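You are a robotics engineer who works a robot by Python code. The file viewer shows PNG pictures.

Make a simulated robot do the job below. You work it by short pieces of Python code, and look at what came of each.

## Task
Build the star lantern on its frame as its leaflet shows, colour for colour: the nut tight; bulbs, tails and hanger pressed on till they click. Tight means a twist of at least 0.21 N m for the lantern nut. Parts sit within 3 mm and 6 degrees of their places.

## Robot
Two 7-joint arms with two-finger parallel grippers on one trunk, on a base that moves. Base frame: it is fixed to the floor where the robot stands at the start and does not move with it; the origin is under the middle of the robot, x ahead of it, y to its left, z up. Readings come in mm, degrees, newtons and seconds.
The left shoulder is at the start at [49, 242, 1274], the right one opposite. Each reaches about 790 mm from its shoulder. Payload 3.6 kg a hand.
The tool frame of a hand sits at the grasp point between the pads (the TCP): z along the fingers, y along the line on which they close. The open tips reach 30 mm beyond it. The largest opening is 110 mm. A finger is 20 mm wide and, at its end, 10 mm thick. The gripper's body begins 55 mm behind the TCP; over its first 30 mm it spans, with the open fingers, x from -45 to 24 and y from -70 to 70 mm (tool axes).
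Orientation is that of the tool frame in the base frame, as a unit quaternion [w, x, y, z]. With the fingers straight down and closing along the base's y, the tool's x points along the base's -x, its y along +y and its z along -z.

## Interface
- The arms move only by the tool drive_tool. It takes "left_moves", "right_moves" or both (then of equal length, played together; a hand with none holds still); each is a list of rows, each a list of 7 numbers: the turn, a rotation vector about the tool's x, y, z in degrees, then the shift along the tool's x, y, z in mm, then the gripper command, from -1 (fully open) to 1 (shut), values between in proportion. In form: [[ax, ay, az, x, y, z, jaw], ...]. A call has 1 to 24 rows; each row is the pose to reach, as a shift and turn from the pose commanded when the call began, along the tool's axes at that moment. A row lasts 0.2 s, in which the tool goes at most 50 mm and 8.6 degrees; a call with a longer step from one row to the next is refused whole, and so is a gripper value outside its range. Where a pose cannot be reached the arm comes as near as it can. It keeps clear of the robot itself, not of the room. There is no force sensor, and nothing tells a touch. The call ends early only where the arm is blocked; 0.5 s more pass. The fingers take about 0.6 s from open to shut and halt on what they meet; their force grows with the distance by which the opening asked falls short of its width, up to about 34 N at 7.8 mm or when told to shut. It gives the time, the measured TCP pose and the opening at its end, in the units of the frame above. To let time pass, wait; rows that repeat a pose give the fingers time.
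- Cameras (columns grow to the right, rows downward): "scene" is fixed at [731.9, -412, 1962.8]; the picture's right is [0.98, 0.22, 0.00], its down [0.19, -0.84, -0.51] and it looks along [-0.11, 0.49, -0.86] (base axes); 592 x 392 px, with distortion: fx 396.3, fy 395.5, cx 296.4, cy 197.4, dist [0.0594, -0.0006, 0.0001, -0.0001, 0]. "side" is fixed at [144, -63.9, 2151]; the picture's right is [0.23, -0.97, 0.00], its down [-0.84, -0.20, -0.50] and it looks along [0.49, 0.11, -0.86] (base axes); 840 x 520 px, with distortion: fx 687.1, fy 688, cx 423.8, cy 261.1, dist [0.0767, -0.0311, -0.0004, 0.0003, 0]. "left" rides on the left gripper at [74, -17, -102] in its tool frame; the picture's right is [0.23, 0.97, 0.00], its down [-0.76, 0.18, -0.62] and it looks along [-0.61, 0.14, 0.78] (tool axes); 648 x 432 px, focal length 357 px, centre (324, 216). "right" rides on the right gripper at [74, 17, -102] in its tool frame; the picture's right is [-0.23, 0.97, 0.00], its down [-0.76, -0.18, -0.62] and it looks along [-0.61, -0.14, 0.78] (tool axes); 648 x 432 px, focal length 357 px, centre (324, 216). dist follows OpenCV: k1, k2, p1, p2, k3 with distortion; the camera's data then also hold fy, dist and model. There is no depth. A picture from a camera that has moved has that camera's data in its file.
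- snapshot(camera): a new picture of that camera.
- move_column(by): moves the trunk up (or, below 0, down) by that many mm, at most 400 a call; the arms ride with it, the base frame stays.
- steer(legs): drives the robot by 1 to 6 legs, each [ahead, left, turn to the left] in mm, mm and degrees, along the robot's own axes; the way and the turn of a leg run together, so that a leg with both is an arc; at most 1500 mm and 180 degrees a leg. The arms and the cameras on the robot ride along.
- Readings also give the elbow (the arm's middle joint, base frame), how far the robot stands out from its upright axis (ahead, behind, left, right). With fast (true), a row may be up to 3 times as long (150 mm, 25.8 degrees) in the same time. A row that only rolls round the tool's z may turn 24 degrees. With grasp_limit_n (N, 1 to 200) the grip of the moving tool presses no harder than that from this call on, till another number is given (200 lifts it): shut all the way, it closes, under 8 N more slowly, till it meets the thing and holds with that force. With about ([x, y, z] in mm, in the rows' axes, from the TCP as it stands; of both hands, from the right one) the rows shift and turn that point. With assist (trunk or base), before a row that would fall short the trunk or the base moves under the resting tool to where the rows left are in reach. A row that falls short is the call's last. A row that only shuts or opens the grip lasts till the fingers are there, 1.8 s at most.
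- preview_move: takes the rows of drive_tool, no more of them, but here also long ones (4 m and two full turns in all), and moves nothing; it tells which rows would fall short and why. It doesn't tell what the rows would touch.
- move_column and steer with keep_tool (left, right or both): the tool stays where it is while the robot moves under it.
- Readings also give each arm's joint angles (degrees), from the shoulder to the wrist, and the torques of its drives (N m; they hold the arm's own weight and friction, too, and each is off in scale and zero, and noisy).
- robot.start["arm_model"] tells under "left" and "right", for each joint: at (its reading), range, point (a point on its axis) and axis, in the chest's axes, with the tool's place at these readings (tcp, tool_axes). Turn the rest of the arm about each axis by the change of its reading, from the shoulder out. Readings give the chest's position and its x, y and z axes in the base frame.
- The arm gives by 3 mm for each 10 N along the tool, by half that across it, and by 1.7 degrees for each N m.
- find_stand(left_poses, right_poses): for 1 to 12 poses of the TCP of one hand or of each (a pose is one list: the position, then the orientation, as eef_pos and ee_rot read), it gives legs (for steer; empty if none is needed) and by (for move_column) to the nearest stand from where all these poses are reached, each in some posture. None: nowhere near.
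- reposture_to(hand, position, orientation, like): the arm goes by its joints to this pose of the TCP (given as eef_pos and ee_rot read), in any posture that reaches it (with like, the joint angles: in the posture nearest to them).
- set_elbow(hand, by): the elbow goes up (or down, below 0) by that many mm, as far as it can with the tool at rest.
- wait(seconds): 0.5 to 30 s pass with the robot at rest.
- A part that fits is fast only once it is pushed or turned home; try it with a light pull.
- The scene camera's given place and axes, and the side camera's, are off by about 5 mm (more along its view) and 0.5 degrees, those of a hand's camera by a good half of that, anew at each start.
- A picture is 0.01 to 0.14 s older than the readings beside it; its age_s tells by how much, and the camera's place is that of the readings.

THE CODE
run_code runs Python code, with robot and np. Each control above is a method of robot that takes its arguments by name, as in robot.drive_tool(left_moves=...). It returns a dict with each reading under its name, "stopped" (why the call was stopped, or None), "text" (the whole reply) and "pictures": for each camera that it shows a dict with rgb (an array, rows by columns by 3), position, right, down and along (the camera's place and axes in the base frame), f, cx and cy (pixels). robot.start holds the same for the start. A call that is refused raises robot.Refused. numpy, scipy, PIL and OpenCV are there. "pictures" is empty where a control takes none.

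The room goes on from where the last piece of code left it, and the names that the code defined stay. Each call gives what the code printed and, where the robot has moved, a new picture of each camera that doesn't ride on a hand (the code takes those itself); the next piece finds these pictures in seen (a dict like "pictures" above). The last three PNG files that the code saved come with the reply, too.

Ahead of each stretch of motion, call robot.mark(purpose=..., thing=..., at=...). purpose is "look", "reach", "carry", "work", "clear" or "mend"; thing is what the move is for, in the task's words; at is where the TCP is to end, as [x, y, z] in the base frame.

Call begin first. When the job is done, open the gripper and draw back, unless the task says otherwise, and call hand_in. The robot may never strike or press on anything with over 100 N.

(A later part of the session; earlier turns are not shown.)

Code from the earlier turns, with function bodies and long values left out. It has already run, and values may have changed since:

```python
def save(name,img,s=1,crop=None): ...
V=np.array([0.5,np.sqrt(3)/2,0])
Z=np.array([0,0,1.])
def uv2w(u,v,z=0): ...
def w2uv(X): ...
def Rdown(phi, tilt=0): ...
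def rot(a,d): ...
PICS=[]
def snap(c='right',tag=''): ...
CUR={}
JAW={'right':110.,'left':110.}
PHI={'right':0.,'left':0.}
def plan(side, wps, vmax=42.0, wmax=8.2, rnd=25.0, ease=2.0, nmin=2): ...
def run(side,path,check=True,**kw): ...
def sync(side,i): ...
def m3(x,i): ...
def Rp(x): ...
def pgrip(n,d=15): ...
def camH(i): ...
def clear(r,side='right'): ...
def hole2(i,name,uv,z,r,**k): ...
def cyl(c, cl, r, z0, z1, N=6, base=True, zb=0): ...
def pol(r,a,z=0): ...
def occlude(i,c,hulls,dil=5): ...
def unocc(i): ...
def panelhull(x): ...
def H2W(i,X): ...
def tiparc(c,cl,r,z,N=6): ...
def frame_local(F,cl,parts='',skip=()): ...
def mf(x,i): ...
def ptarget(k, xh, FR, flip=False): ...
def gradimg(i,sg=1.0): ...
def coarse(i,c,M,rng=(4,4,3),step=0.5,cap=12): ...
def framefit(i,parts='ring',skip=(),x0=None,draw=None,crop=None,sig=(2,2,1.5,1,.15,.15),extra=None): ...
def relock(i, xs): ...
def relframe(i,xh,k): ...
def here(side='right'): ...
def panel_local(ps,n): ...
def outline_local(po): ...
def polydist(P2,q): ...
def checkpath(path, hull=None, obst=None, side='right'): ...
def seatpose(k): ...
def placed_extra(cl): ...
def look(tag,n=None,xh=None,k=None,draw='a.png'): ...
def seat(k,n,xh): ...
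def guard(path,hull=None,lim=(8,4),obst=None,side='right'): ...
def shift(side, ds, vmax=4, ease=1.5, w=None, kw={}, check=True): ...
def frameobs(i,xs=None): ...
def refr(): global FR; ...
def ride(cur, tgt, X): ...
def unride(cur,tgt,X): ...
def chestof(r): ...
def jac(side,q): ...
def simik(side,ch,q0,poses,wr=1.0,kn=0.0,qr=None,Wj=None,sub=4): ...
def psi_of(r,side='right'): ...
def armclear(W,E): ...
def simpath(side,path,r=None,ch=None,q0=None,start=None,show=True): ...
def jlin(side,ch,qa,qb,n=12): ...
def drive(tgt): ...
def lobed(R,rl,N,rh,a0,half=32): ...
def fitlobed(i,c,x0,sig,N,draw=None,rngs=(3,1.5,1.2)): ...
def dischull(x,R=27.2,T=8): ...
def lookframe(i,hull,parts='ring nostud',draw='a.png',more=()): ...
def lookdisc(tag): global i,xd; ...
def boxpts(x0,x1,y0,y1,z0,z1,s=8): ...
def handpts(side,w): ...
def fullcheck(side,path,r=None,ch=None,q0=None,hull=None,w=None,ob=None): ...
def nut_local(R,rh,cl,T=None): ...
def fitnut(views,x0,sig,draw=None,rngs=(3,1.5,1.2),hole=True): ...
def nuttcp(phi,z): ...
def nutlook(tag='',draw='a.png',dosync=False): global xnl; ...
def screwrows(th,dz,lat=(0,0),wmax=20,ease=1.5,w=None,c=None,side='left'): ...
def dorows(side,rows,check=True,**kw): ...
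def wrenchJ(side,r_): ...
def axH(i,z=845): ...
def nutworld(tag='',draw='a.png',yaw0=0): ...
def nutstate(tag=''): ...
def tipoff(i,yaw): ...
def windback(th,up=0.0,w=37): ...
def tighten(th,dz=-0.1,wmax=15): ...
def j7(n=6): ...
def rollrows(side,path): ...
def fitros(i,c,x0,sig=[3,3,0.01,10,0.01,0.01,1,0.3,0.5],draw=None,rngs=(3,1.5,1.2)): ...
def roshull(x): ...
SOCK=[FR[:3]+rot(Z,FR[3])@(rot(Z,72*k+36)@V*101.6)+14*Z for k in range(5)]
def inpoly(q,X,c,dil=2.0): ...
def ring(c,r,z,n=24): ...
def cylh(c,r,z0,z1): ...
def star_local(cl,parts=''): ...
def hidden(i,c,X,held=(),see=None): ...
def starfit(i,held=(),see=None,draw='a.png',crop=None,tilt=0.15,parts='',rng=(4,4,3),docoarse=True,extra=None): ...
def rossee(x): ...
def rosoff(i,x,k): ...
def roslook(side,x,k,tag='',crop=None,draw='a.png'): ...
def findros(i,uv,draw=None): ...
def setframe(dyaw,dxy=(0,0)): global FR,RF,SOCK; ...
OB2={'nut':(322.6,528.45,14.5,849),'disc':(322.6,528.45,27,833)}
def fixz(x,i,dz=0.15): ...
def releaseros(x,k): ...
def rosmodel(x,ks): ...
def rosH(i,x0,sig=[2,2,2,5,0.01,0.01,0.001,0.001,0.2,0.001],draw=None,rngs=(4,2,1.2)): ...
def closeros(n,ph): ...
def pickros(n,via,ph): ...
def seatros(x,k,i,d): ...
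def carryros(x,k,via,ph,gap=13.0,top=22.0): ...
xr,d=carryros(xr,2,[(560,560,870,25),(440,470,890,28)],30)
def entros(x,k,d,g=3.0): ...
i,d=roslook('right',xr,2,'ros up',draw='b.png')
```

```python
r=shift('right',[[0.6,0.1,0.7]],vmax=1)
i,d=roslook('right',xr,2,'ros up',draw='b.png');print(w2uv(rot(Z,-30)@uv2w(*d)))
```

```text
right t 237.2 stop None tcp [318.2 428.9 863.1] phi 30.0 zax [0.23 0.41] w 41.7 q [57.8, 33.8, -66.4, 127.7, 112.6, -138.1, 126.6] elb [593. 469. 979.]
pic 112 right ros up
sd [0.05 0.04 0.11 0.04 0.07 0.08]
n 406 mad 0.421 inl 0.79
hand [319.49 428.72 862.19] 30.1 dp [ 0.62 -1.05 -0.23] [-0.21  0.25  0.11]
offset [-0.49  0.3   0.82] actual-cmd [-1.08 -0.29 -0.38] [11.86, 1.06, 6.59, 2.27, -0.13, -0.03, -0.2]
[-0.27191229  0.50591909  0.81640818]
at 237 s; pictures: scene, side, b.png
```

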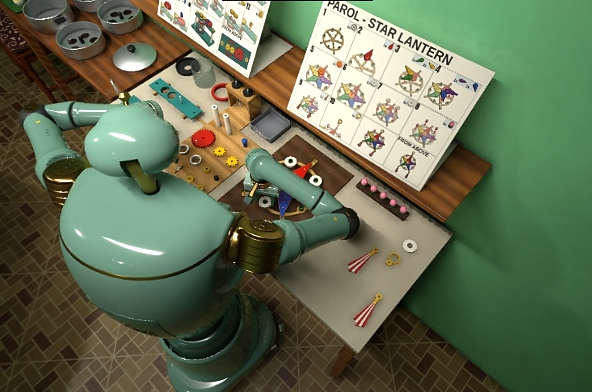

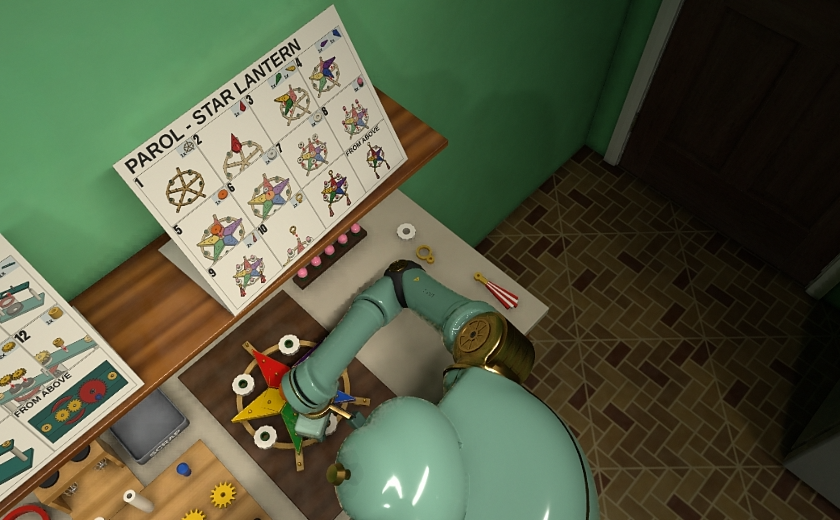

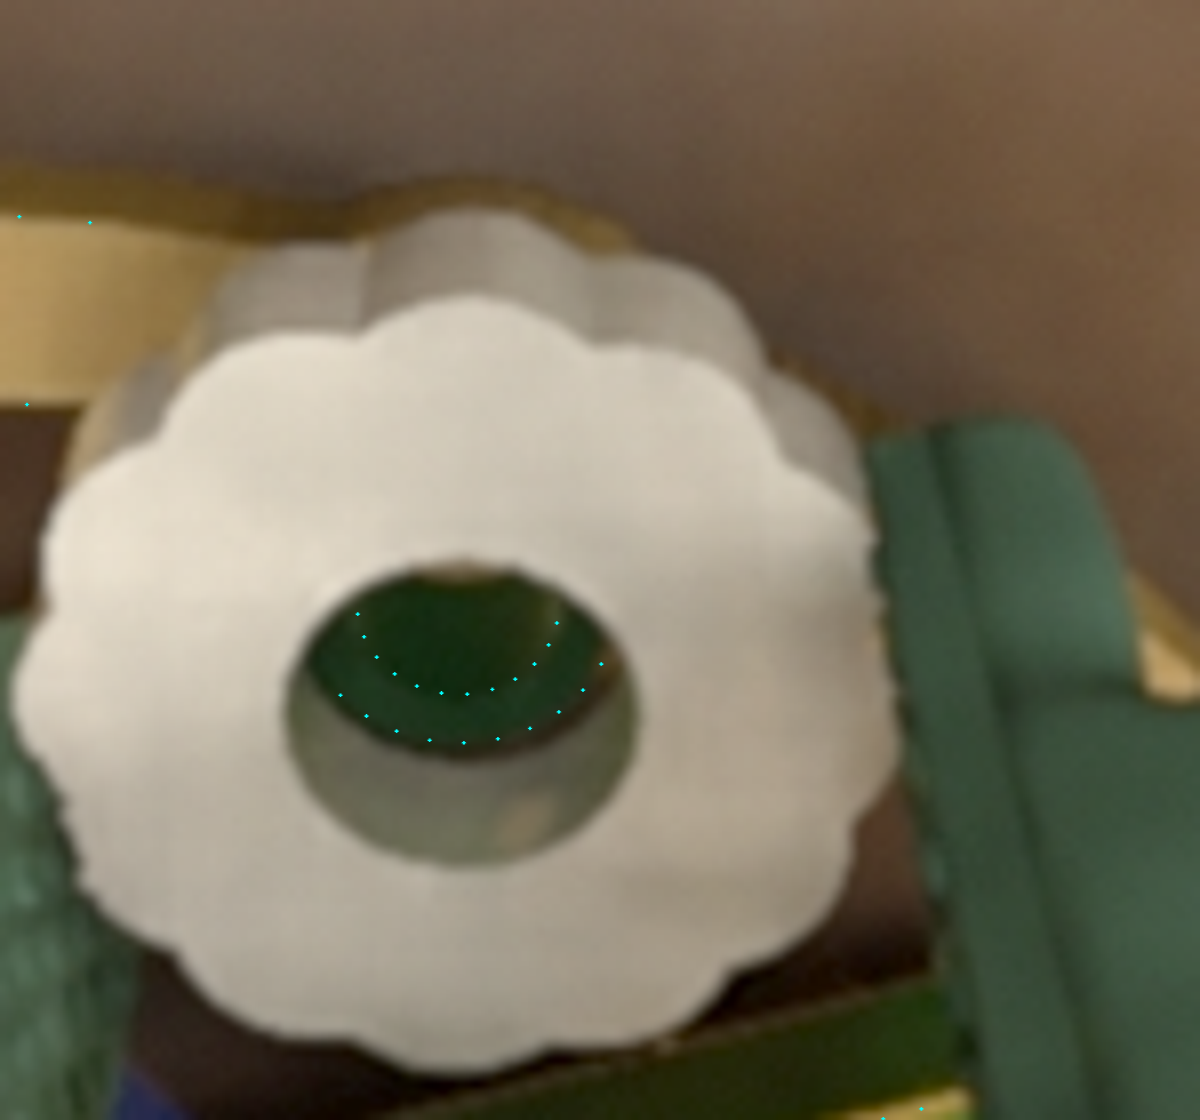

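```python
r=shift('right',[[0.0,0.0,-4.2]],vmax=1.8)
i,d=roslook('right',xr,2,'ros in',draw='b.png')
i,d=seatros(xr,2,i,d)
```

```text
right t 238.1 stop None tcp [319.8 429.1 860. ] phi 30.08 zax [0.12 0.44] w 41.7 q [57.5, 33.8, -66.4, 127.5, 112.2, -138.0, 126.3] elb [595. 472. 977.]
pic 113 right ros in
sd [0.05 0.04 0.1  0.04 0.06 0.07]
n 398 mad 0.418 inl 0.79
hand [319.41 428.98 861.  ] 30.14 dp [-0.18 -0.29  0.69] [-0.14  0.32  0.02]
offset [-0.59  0.65 -0.38] actual-cmd [-1.15 -0.04  2.63] [9.86, 1.67, 4.74, 1.64, 0.08, 0.11, -0.16]
Traceback (most recent call last):
  File "code144", line 3, in <module>
    i,d=seatros(xr,2,i,d)
        ~~~~~~~^^^^^^^^^^
  File "code136", line 5, in seatros
    assert lag<0.9 and d[2]<-1.6,'not in'
           ^^^^^^^^^^^^^^^^^^^^^
AssertionError: not in
at 238 s; pictures: scene, side, b.png
```

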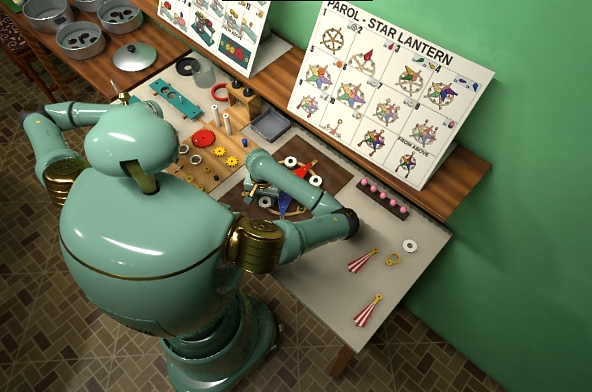

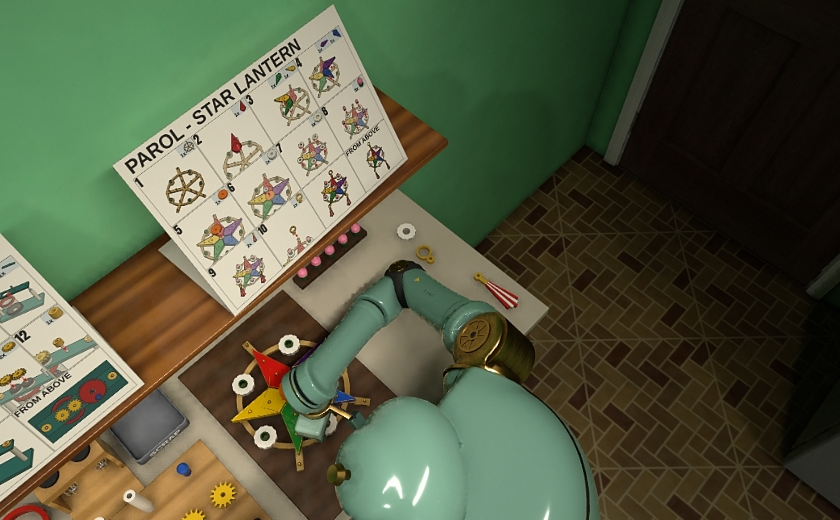

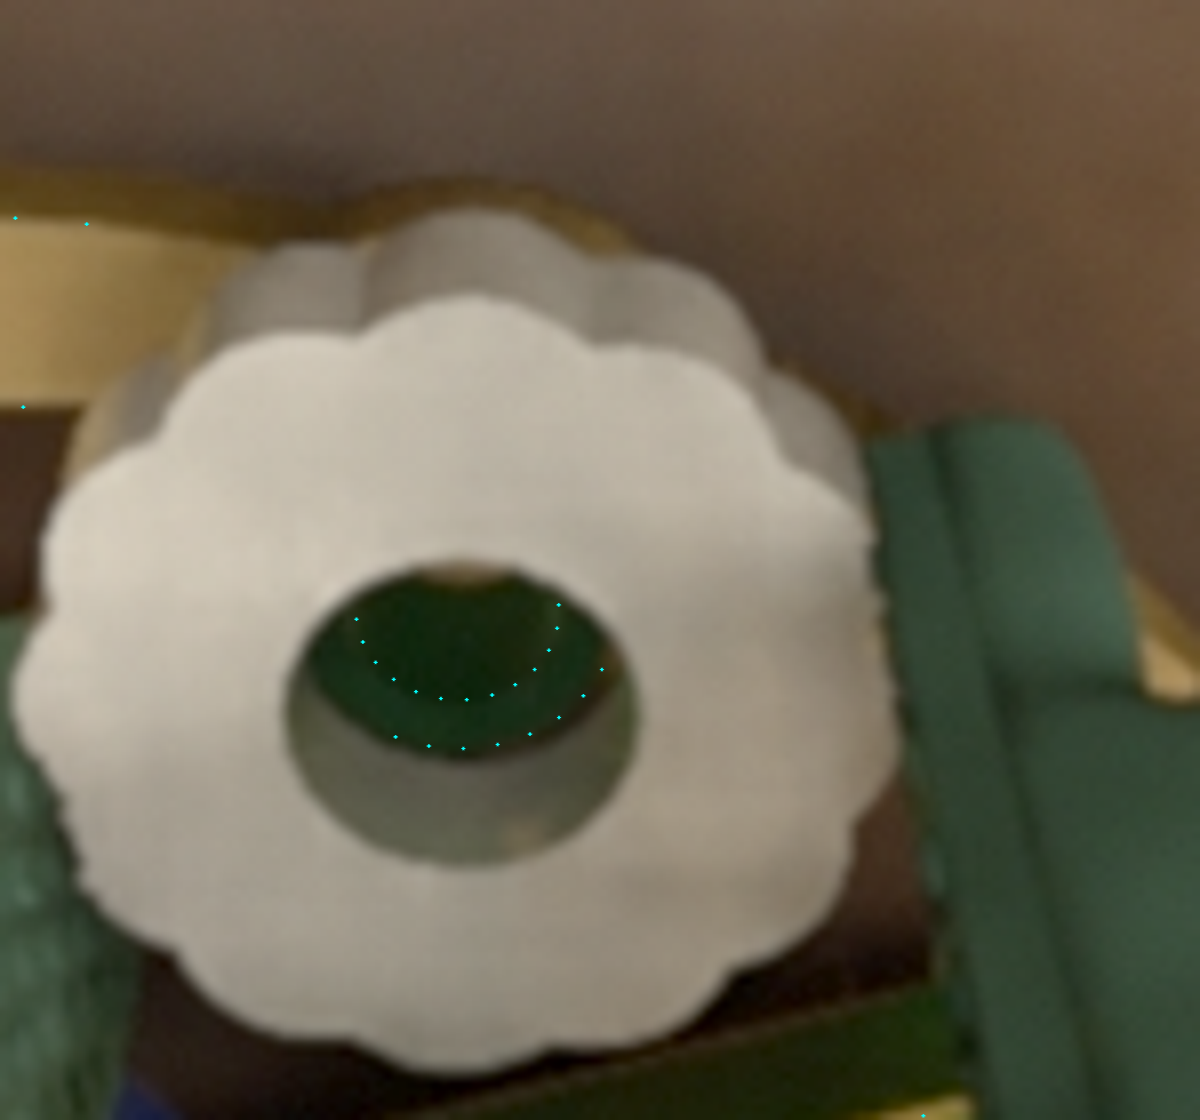

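```python
def twistin(side,c,d,th,n=4):
    x0,R0=CUR[side];cT_=Rdown(0).T@np.r_[c[:2],0];rows=[]
    for k in range(1,n+1):
        f=k/n;dd=uv2w(*(np.array(d)*min(1,2*f)));s=cT_-rot(Z,th*f)@cT_+R0.T@dd
        rows.append([0,0,float(th*f),*map(float,s),1.0])
    return dorows(side,rows)
r=twistin('right',xr,[-0.1,-0.85,1.0],10)
i,d=roslook('right',xr,2,'ros twist',draw='b.png');print(w2uv(rot(Z,-20)@uv2w(*d)))
```

```text
right t 239.2 stop None tcp [320.4 428.9 858.4] phi 20.51 zax [0.41 0.46] w 41.7 q [57.8, 34.1, -67.3, 127.5, 111.2, -136.8, 135.3] elb [596. 470. 976.]
pic 114 right ros twist
sd [0.04 0.04 0.14 0.04 0.1  0.07]
n 340 mad 0.411 inl 0.82
hand [320.04 428.74 858.92] 20.44 dp [-0.09 -0.5   0.35] [-0.54  0.03 -0.06]
offset [ 0.04 -0.03 -2.43] actual-cmd [-0.73  0.34 -0.45] [11.76, 1.64, 6.41, 2.54, -0.22, 0.01, -0.24]
[ 0.02539282 -0.04645044 -2.43205111]
at 239 s; pictures: scene, side, b.png
```

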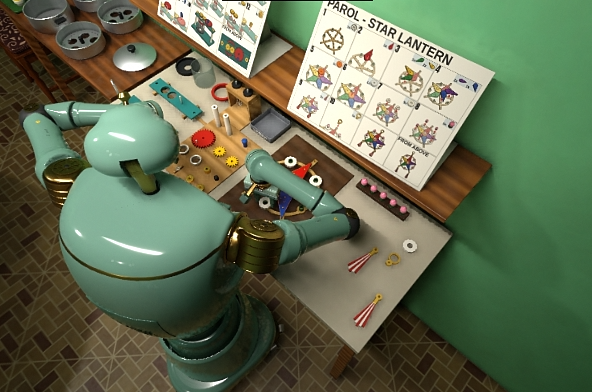

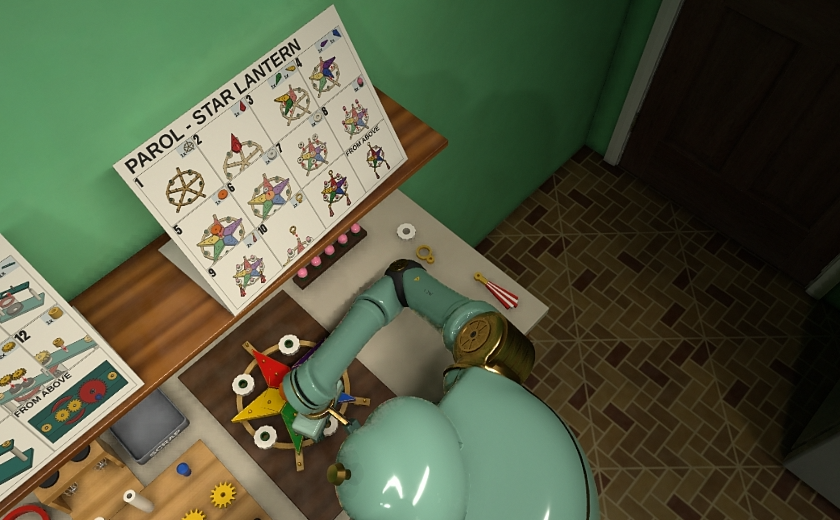

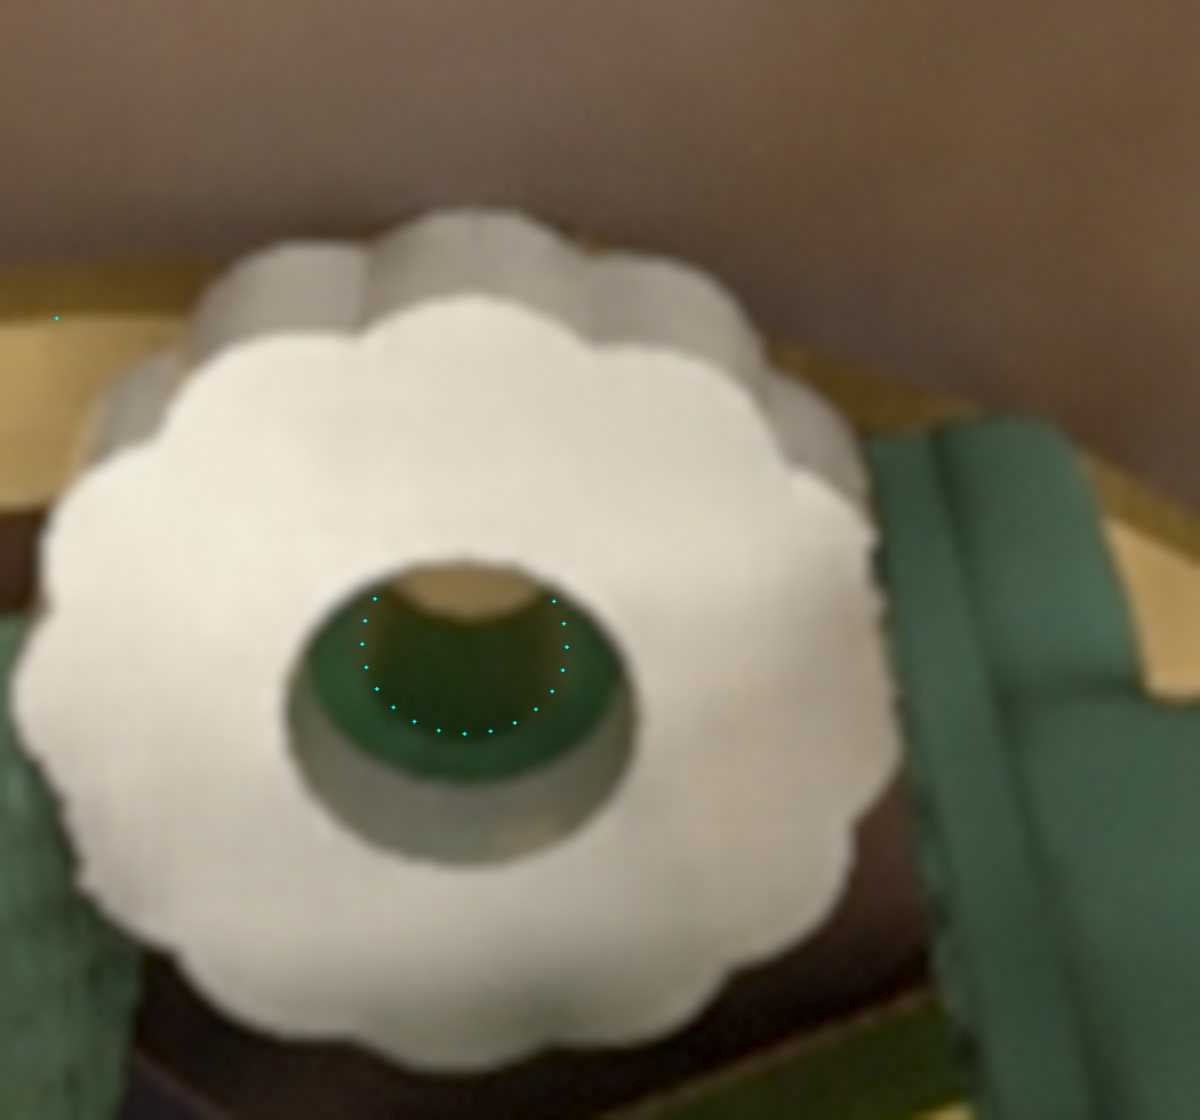

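```python
i,d=seatros(xr,2,i,d)
assert d[2]<-13.3
releaseros(xr,2);c=here('right')
OB2['hanger']=(748,566,18,805)
xr=pickros('w4',[(c[0],c[1],872,21,52),(450,470,872,26,54),(690,605,866,33,55)],35.3)
save('a.png',PICS[-1]['rgb'],2)
```

```text
right t 240.4 stop None tcp [319.4 427.1 847.1] phi 20.59 zax [0.33 0.25] w 41.7 q [55.4, 34.0, -66.8, 126.6, 108.2, -135.9, 133.0] elb [599. 465. 972.]
pic 115 right ros seat
sd [0.04 0.03 0.11 0.04 0.07 0.06]
n 302 mad 0.416 inl 0.83
hand [319.98 428.82 847.26] 20.18 dp [-0.09  0.47  0.34] [-0.42  0.01 -0.38]
offset [ -0.06   0.04 -14.1 ] actual-cmd [-0.78  0.41  0.5 ] [10.78, 1.24, 6.37, 2.59, -0.33, 0.02, -0.24]
right t 241.1 stop None tcp [319.4 427.4 846.3] phi 20.59 zax [0.33 0.25] w 51.5 q [55.3, 33.9, -66.9, 126.5, 108.0, -135.9, 133.0] elb [600. 464. 973.]
pic 116 right ros released
n 82 mad 0.164 inl 0.94
116 [321.74 427.25 824.16] [ 4.89 -0.    0.   22.05  6.75  8.81] sd [0.02 0.04 0.07 0.14 0.01 0.01 0.   0.   0.02]
sync: actual-assumed [-0.78  0.41  0.5 ] [-0.2  -0.34  0.12]
shelf clearance wrist/forearm/elbow [ 19.  12. 104.] joint margins [82. 55. 80.  8. 50. 28. 38.] elbow z min 977 end [ 17.  85. -27.  83. 111. -83.   5.] [ 810.  366. 1119.]
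rows 16 [('sock2', 11.3, 'hand', 1), ('pin3_89', 13.2, 'hand', 1), ('sock3', 19.2, 'hand', 3), ('hanger', 21.5, 'hand', 15), ('pin2_89', 30.9, 'hand', 0), ('pin3_49', 32.9, 'hand', 1)]
rows 16 min shelf 19.0 min obstacle 79.5 at row 0.75
right t 244.8 stop None tcp [759.5 634.7 831.5] phi 35.59 zax [-0.29  0.3 ] w 55.0 q [16.4, 84.7, -25.2, 82.1, 111.4, -83.3, 4.8] elb [ 810.  365. 1117.]
pic 117 right at w4
n 114 mad 0.221 inl 0.93
rosette in hand [ -2.15  -2.13 -23.34] [-15.53  -0.     0.    22.05   6.75   8.87   9.9 ] sd [0.04 0.04 0.1  0.19 0.01 0.01 0.   0.   0.02 0.  ]
right t 246.2 stop None tcp [759.2 634.5 831.4] phi 35.68 zax [-0.2   0.16] w 41.6 q [16.6, 84.6, -25.2, 82.1, 111.3, -83.6, 4.9] elb [ 812.  366. 1116.]
pic 118 right grip w4
n 90 mad 0.221 inl 0.96
rosette in hand [  0.51  -1.58 -23.72] [-14.7   -0.     0.    22.05   6.75   8.9    9.9 ] sd [0.04 0.05 0.12 0.22 0.01 0.01 0.   0.   0.02 0.  ]
n 90 mad 0.24 inl 0.96
rosette in hand [  0.49  -1.68 -23.57] [-14.71  -0.     0.    22.01   6.75   8.89   9.9 ] sd [0.03 0.02 0.   0.23 0.01 0.01 0.02 0.   0.02 0.  ]
at 246 s; pictures: scene, side, b.png, a.png
```

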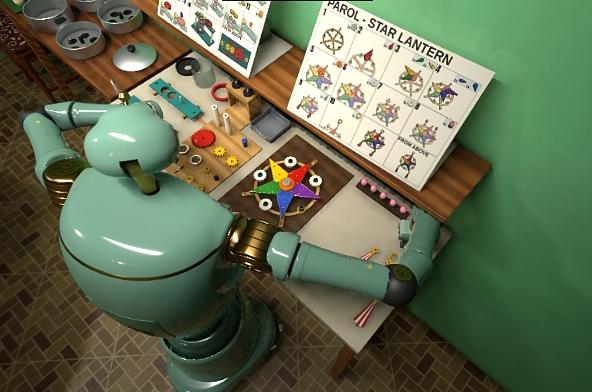

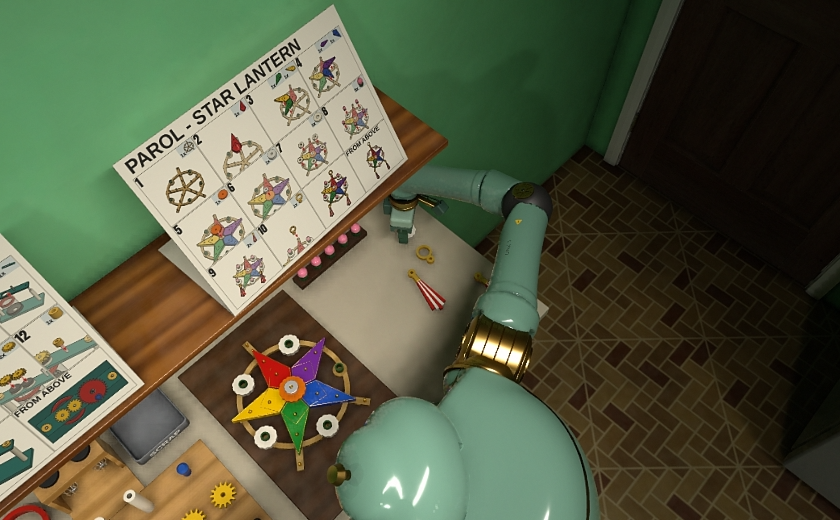

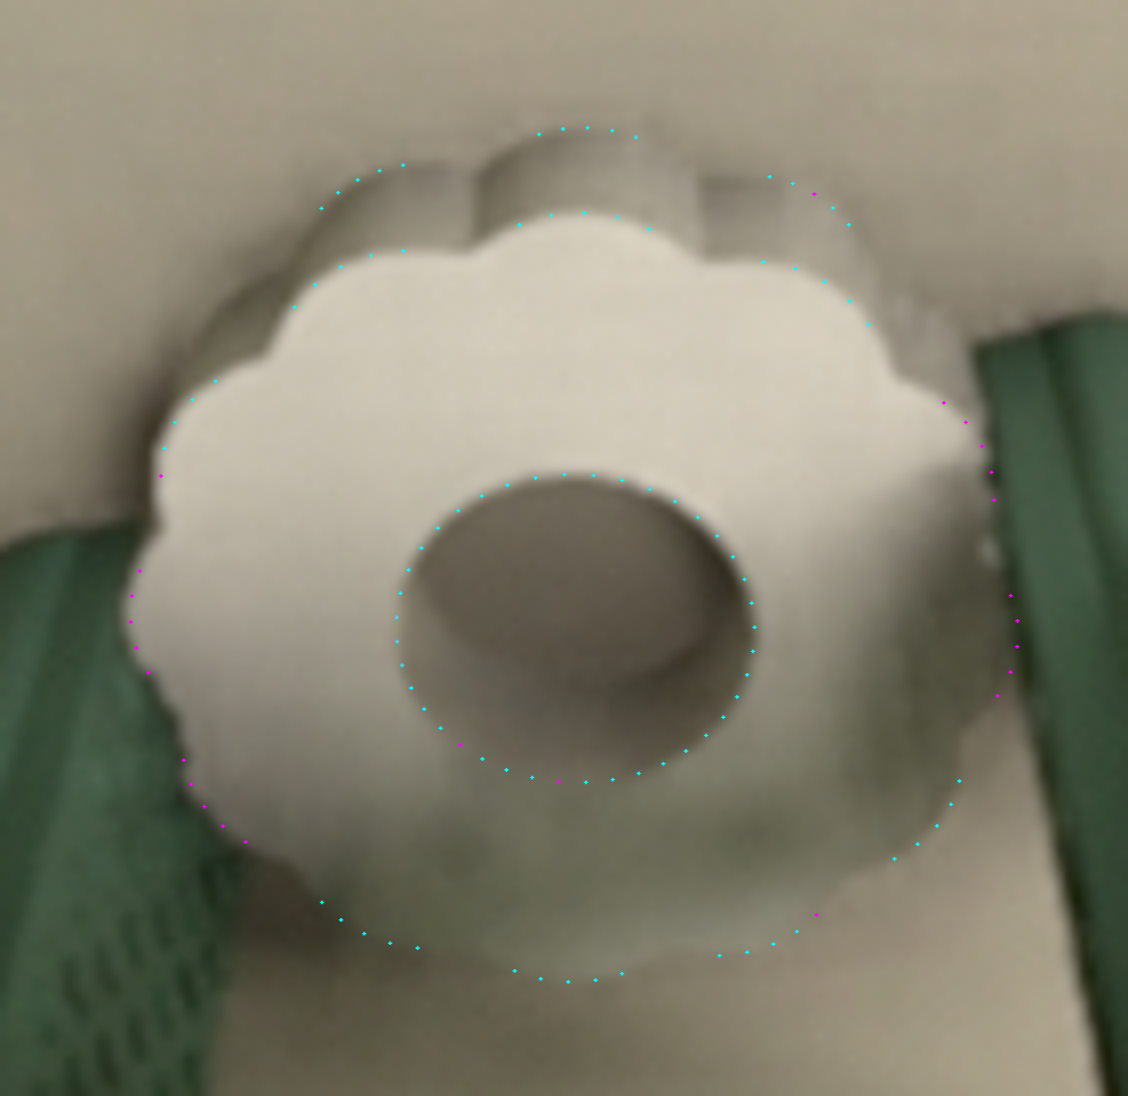

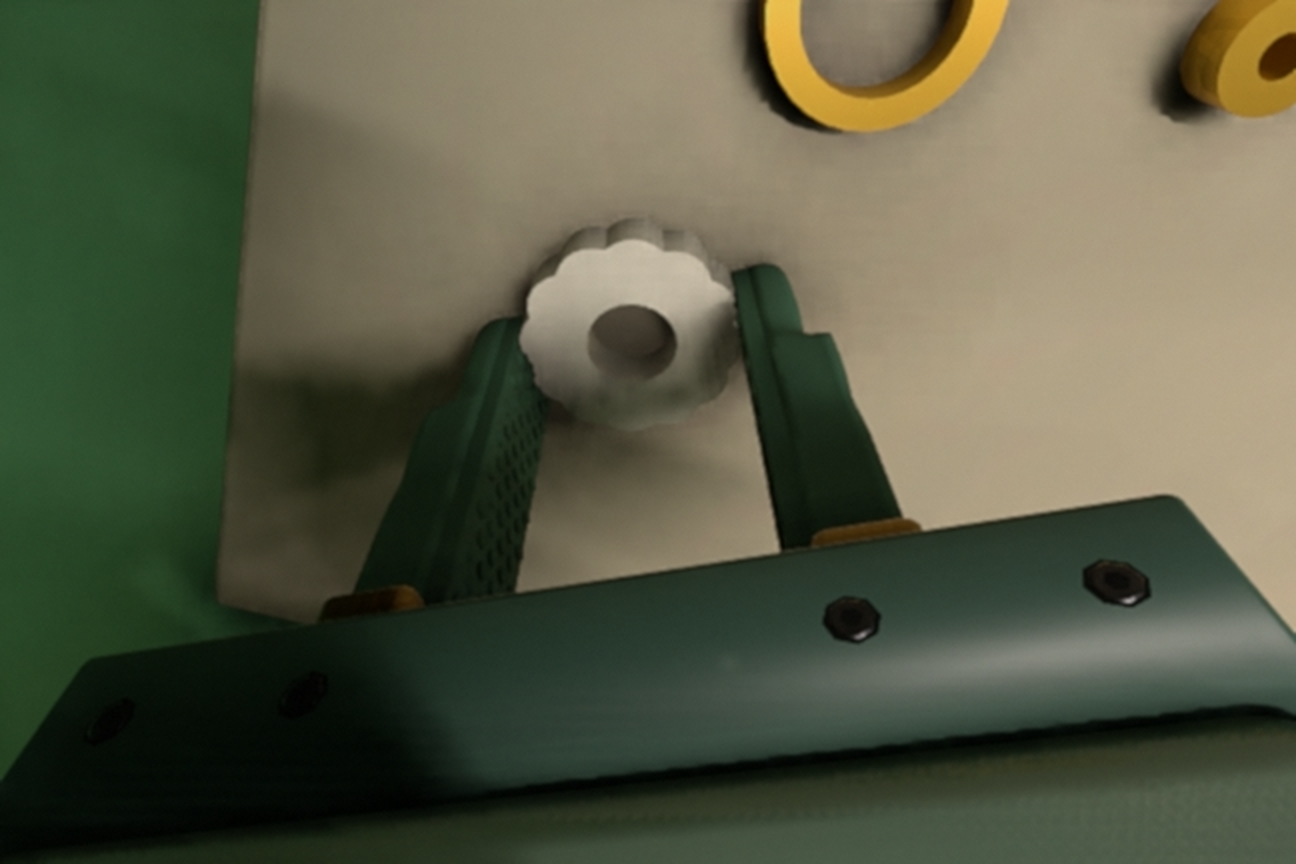

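```python
def carryros(x,k,via,ph,gap=13.0,top=22.0,z0=866):
    c=here('right');t=w2uv(SOCK[k]-rot(Z,ph)@np.r_[x[:2]-0.3*V[:2],0]);t[2]=827+gap+10-x[2];JAW['right']=0
    path=plan('right',[(c[0],c[1],z0,PHI['right'],0)]+[(*v,0) for v in via]+[(t[0],t[1],t[2]+top,ph,0),(*t,ph,0)],rnd=16,vmax=40,ease=2.5)
    o,cl,mg=fullcheck('right',path,hull=roshull(x),w=42,ob=OB2);guard(path,roshull(x));assert cl>6 and mg>4
    robot.mark(purpose='carry',thing='rosette',at=uv2w(t[0],t[1],846).tolist())
    r=run('right',path)
    p=snap('right','ros hover');i=len(PICS)-1
    starfit(i,[roshull(x)],rossee(x));x2=rosH(i,x,[2,2,0.001,5,0.01,0.01,0.3,0.001,0.2,0.001]);sync('right',i);d=rosoff(i,x2,k);print('offset',d.round(2));return x2,d
xr,d=carryros(xr,3,[(640,590,856,33),(520,515,875,31)],30,z0=848,top=14)
```

```text
shelf clearance wrist/forearm/elbow [ 22.  22. 105.] joint margins [82. 58. 97. 14. 49. 32. 69.] elbow z min 1005 end [  49.   52.  -50.  128.  113. -131.  102.] [ 694.  444. 1005.]
rows 13 [('sock3', 18.8, 'hand', 12), ('hanger', 21.2, 'hand', 2), ('pin3_89', 29.7, 'hand', 12), ('pin3_49', 35.6, 'hand', 12), ('pin4_89', 37.0, 'hand', 12), ('pin4_49', 44.8, 'hand', 12)]
rows 13 min shelf 21.2 min obstacle 70.1 at row 12.75
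right t 249.2 stop None tcp [417.9 498.4 872.1] phi 30.49 zax [-0.36  0.45] w 41.6 q [48.6, 52.5, -49.2, 128.4, 112.1, -131.1, 101.4] elb [ 696.  444. 1004.]
pic 119 right ros hover
sd [0.03 0.03 0.03 0.02 0.04 0.03]
n 474 mad 0.299 inl 0.86
hand [417.77 498.71 872.46] 30.35 dp [-0.52 -0.35  0.47] [-0.21  0.06 -0.18]
n 94 mad 0.17 inl 0.97
rosette in hand [  0.53  -1.63 -23.57] [-1.478e+01 -1.000e-02  0.000e+00  2.218e+01  6.750e+00  8.880e+00
  9.900e+00] sd [0.01 0.01 0.   0.18 0.01 0.01 0.02 0.   0.01 0.  ]
sync: actual-assumed [ 0.33  1.32 -1.12] [0.25 0.34 0.36]
offset [-1.000e-02  1.790e+00  1.187e+01]
at 249 s; pictures: scene, side, a.png
```

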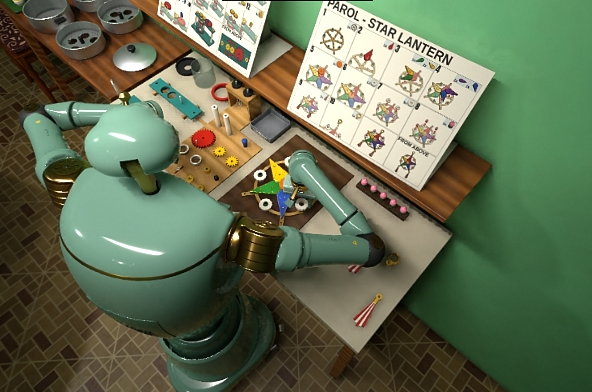

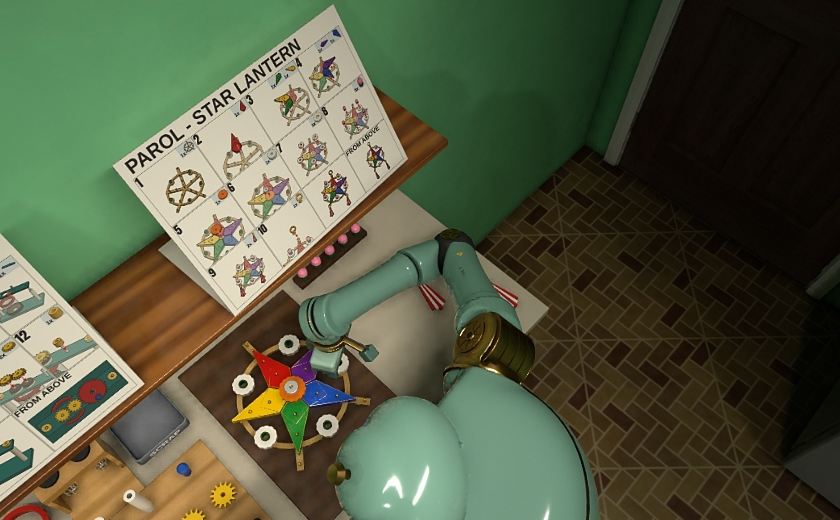

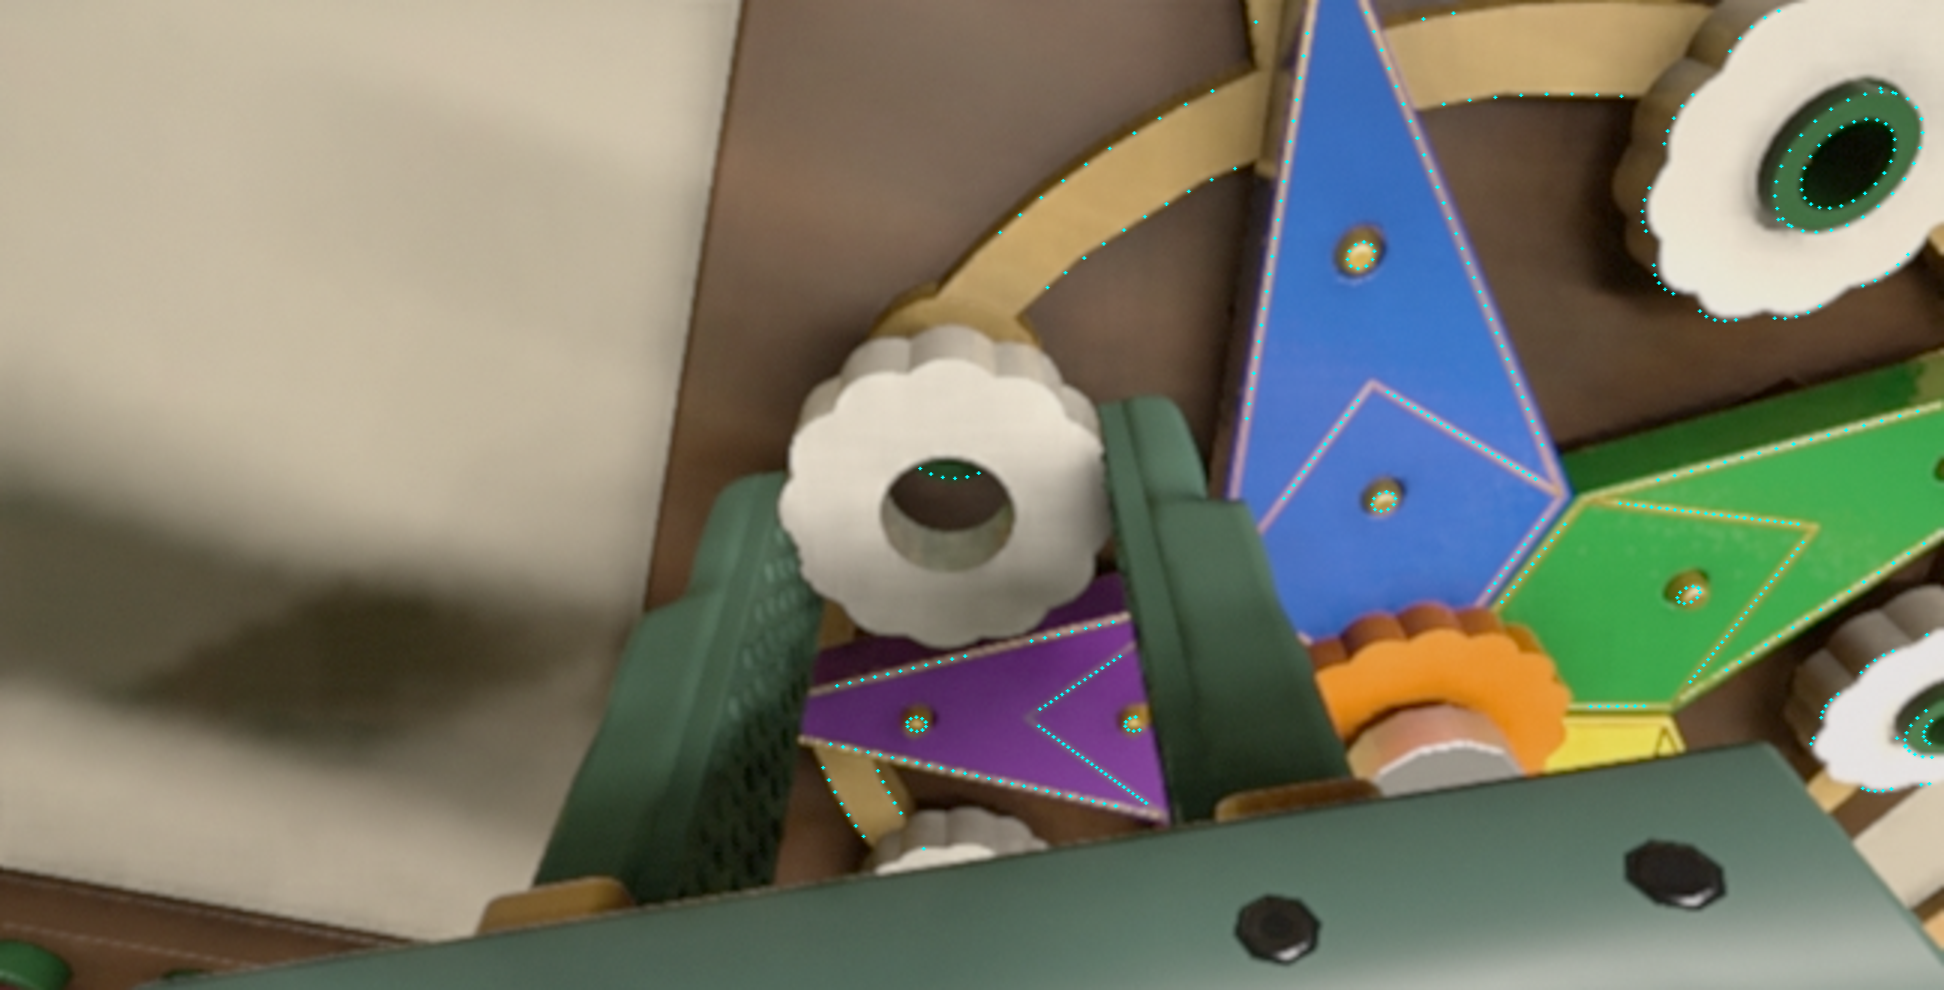

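```python
xr=fixz(xr,119,0.35);d=rosoff(119,xr,3);print(d)
def entros(x,k,d,g=2.5,bias=0.25):
    b=rot(Z,PHI['right'])@(bias*V);b=w2uv(b);e=d-b
    r=shift('right',[[-e[0],-e[1],-d[2]+g]],vmax=3.5)
    i,d=roslook('right',x,k,'ros near',draw='b.png');sync('right',i);e=d-b
    r=shift('right',[[-e[0],-e[1],-d[2]-0.3],[-e[0],-e[1],-d[2]-2.6]],vmax=2)
    i,d=roslook('right',x,k,'ros in');return i,d
i,d=entros(xr,3,d)
i,d=seatros(xr,3,i,d)
```

```text
n 94 mad 0.184 inl 0.98
rosette in hand [  0.47  -1.84 -23.22] [-1.476e+01 -1.000e-02  0.000e+00  2.211e+01  6.750e+00  8.850e+00
  9.900e+00] sd [0.02 0.02 0.   0.19 0.01 0.01 0.02 0.   0.01 0.  ]
[ 0.04931059  1.57932308 12.22114366]
right t 250.5 stop None tcp [417.7 495.5 861.9] phi 30.16 zax [-0.24  0.42] w 41.6 q [46.7, 52.1, -49.1, 128.1, 109.4, -129.9, 100.4] elb [698. 440. 996.]
pic 120 right ros near
sd [0.03 0.04 0.04 0.02 0.05 0.03]
n 419 mad 0.295 inl 0.86
hand [417.93 496.48 862.1 ] 30.01 dp [0.14 0.58 0.04] [-0.33  0.06 -0.08]
offset [ 0.23 -0.73  1.87] actual-cmd [ 0.34 -0.87 -0.64] [10.05, 4.4, 6.97, 2.26, -0.21, 0.03, -0.21]
sync: actual-assumed [ 0.34 -0.87 -0.64] [-0.13 -0.04 -0.34]
right t 251.4 stop None tcp [416.2 496.5 860.4] phi 30.0 zax [-0.21  0.53] w 41.6 q [46.3, 51.8, -49.1, 127.7, 108.7, -129.6, 100.1] elb [696. 435. 997.]
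pic 121 right ros in
sd [0.03 0.04 0.04 0.02 0.05 0.03]
n 403 mad 0.304 inl 0.87
hand [416.76 496.51 859.54] 30.02 dp [ 0.4  -0.36 -0.23] [-0.36  0.07  0.02]
offset [-0.92 -0.68 -0.69] actual-cmd [-0.81 -0.92  1.91] [9.41, 4.46, 5.49, 1.77, -0.14, -0.05, -0.16]
Traceback (most recent call last):
  File "code148", line 9, in <module>
    i,d=seatros(xr,3,i,d)
        ~~~~~~~^^^^^^^^^^
  File "code136", line 5, in seatros
    assert lag<0.9 and d[2]<-1.6,'not in'
           ^^^^^^^^^^^^^^^^^^^^^
AssertionError: not in
at 251 s; pictures: scene, side, b.png, a.png
```

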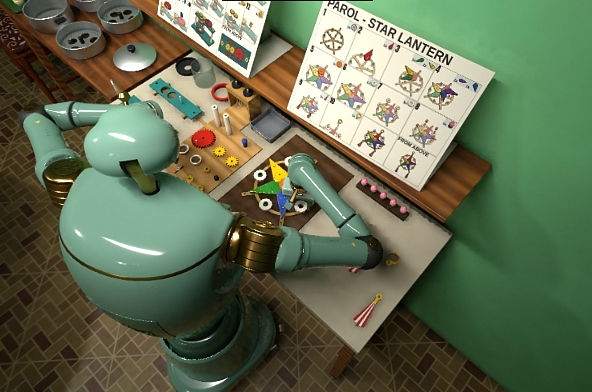

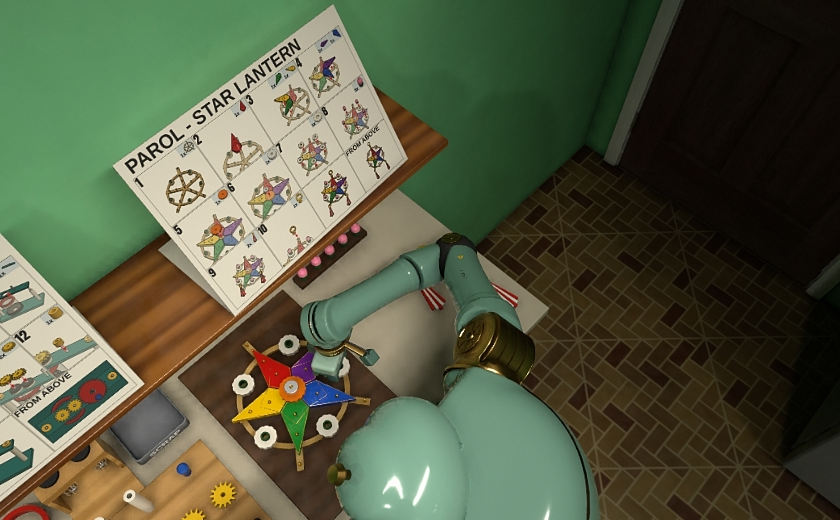

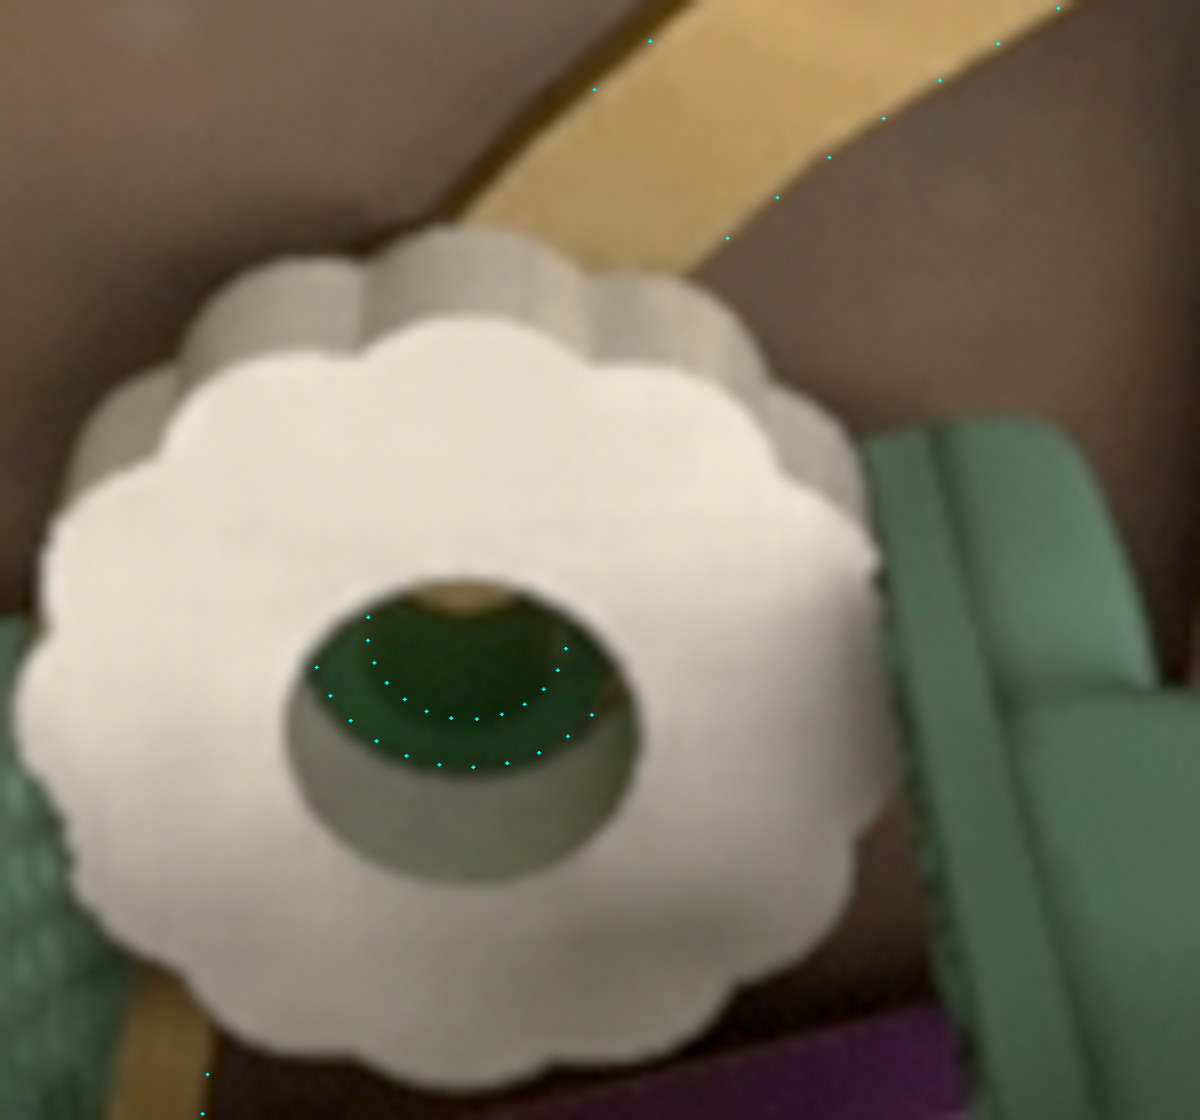

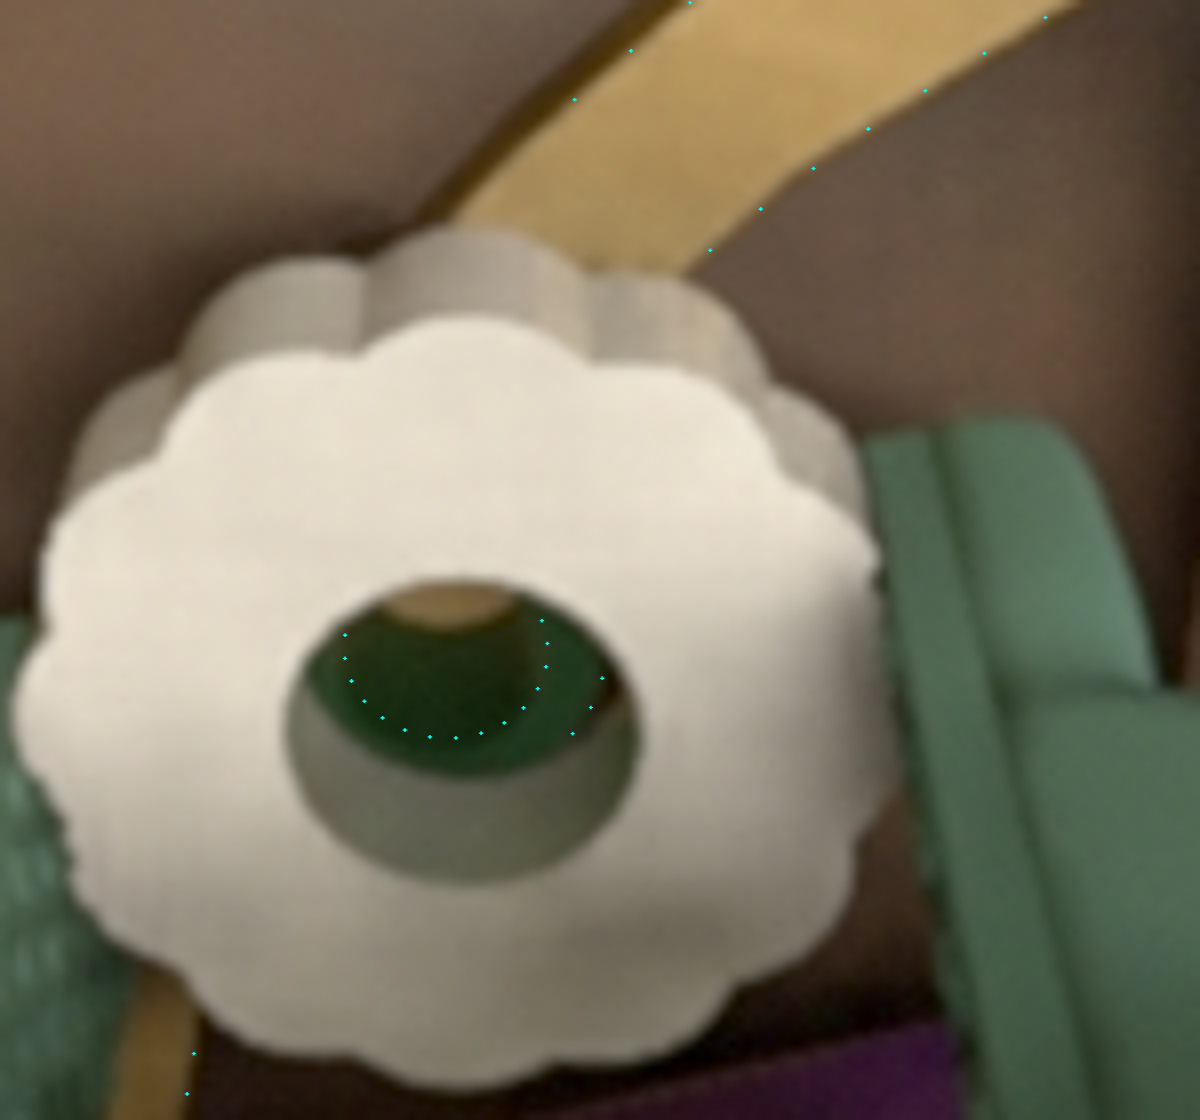

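```python
r=twistin('right',xr,[0.3,0.5,0.3],10)
i,d=roslook('right',xr,3,'ros twist',draw='b.png');print(w2uv(rot(Z,-20)@uv2w(*d)))
i,d=seatros(xr,3,i,d)
```

```text
right t 252.6 stop None tcp [416.8 497.  859.5] phi 20.34 zax [-0.39  0.26] w 41.6 q [46.4, 51.9, -49.0, 127.4, 108.8, -129.3, 109.3] elb [696. 437. 997.]
pic 122 right ros twist
sd [0.03 0.05 0.04 0.02 0.07 0.03]
n 345 mad 0.291 inl 0.86
hand [417.12 497.66 858.84] 20.21 dp [-0.61 -0.34 -0.77] [ 0.07  0.34 -0.15]
offset [-1.04  0.4  -1.4 ] actual-cmd [-1.01 -0.47  0.91] [9.78, 4.0, 5.83, 1.62, -0.17, 0.03, -0.18]
[-0.84293208  0.73085417 -1.40147594]
Traceback (most recent call last):
  File "code149", line 3, in <module>
    i,d=seatros(xr,3,i,d)
        ~~~~~~~^^^^^^^^^^
  File "code136", line 5, in seatros
    assert lag<0.9 and d[2]<-1.6,'not in'
           ^^^^^^^^^^^^^^^^^^^^^
AssertionError: not in
at 253 s; pictures: scene, side, b.png
```

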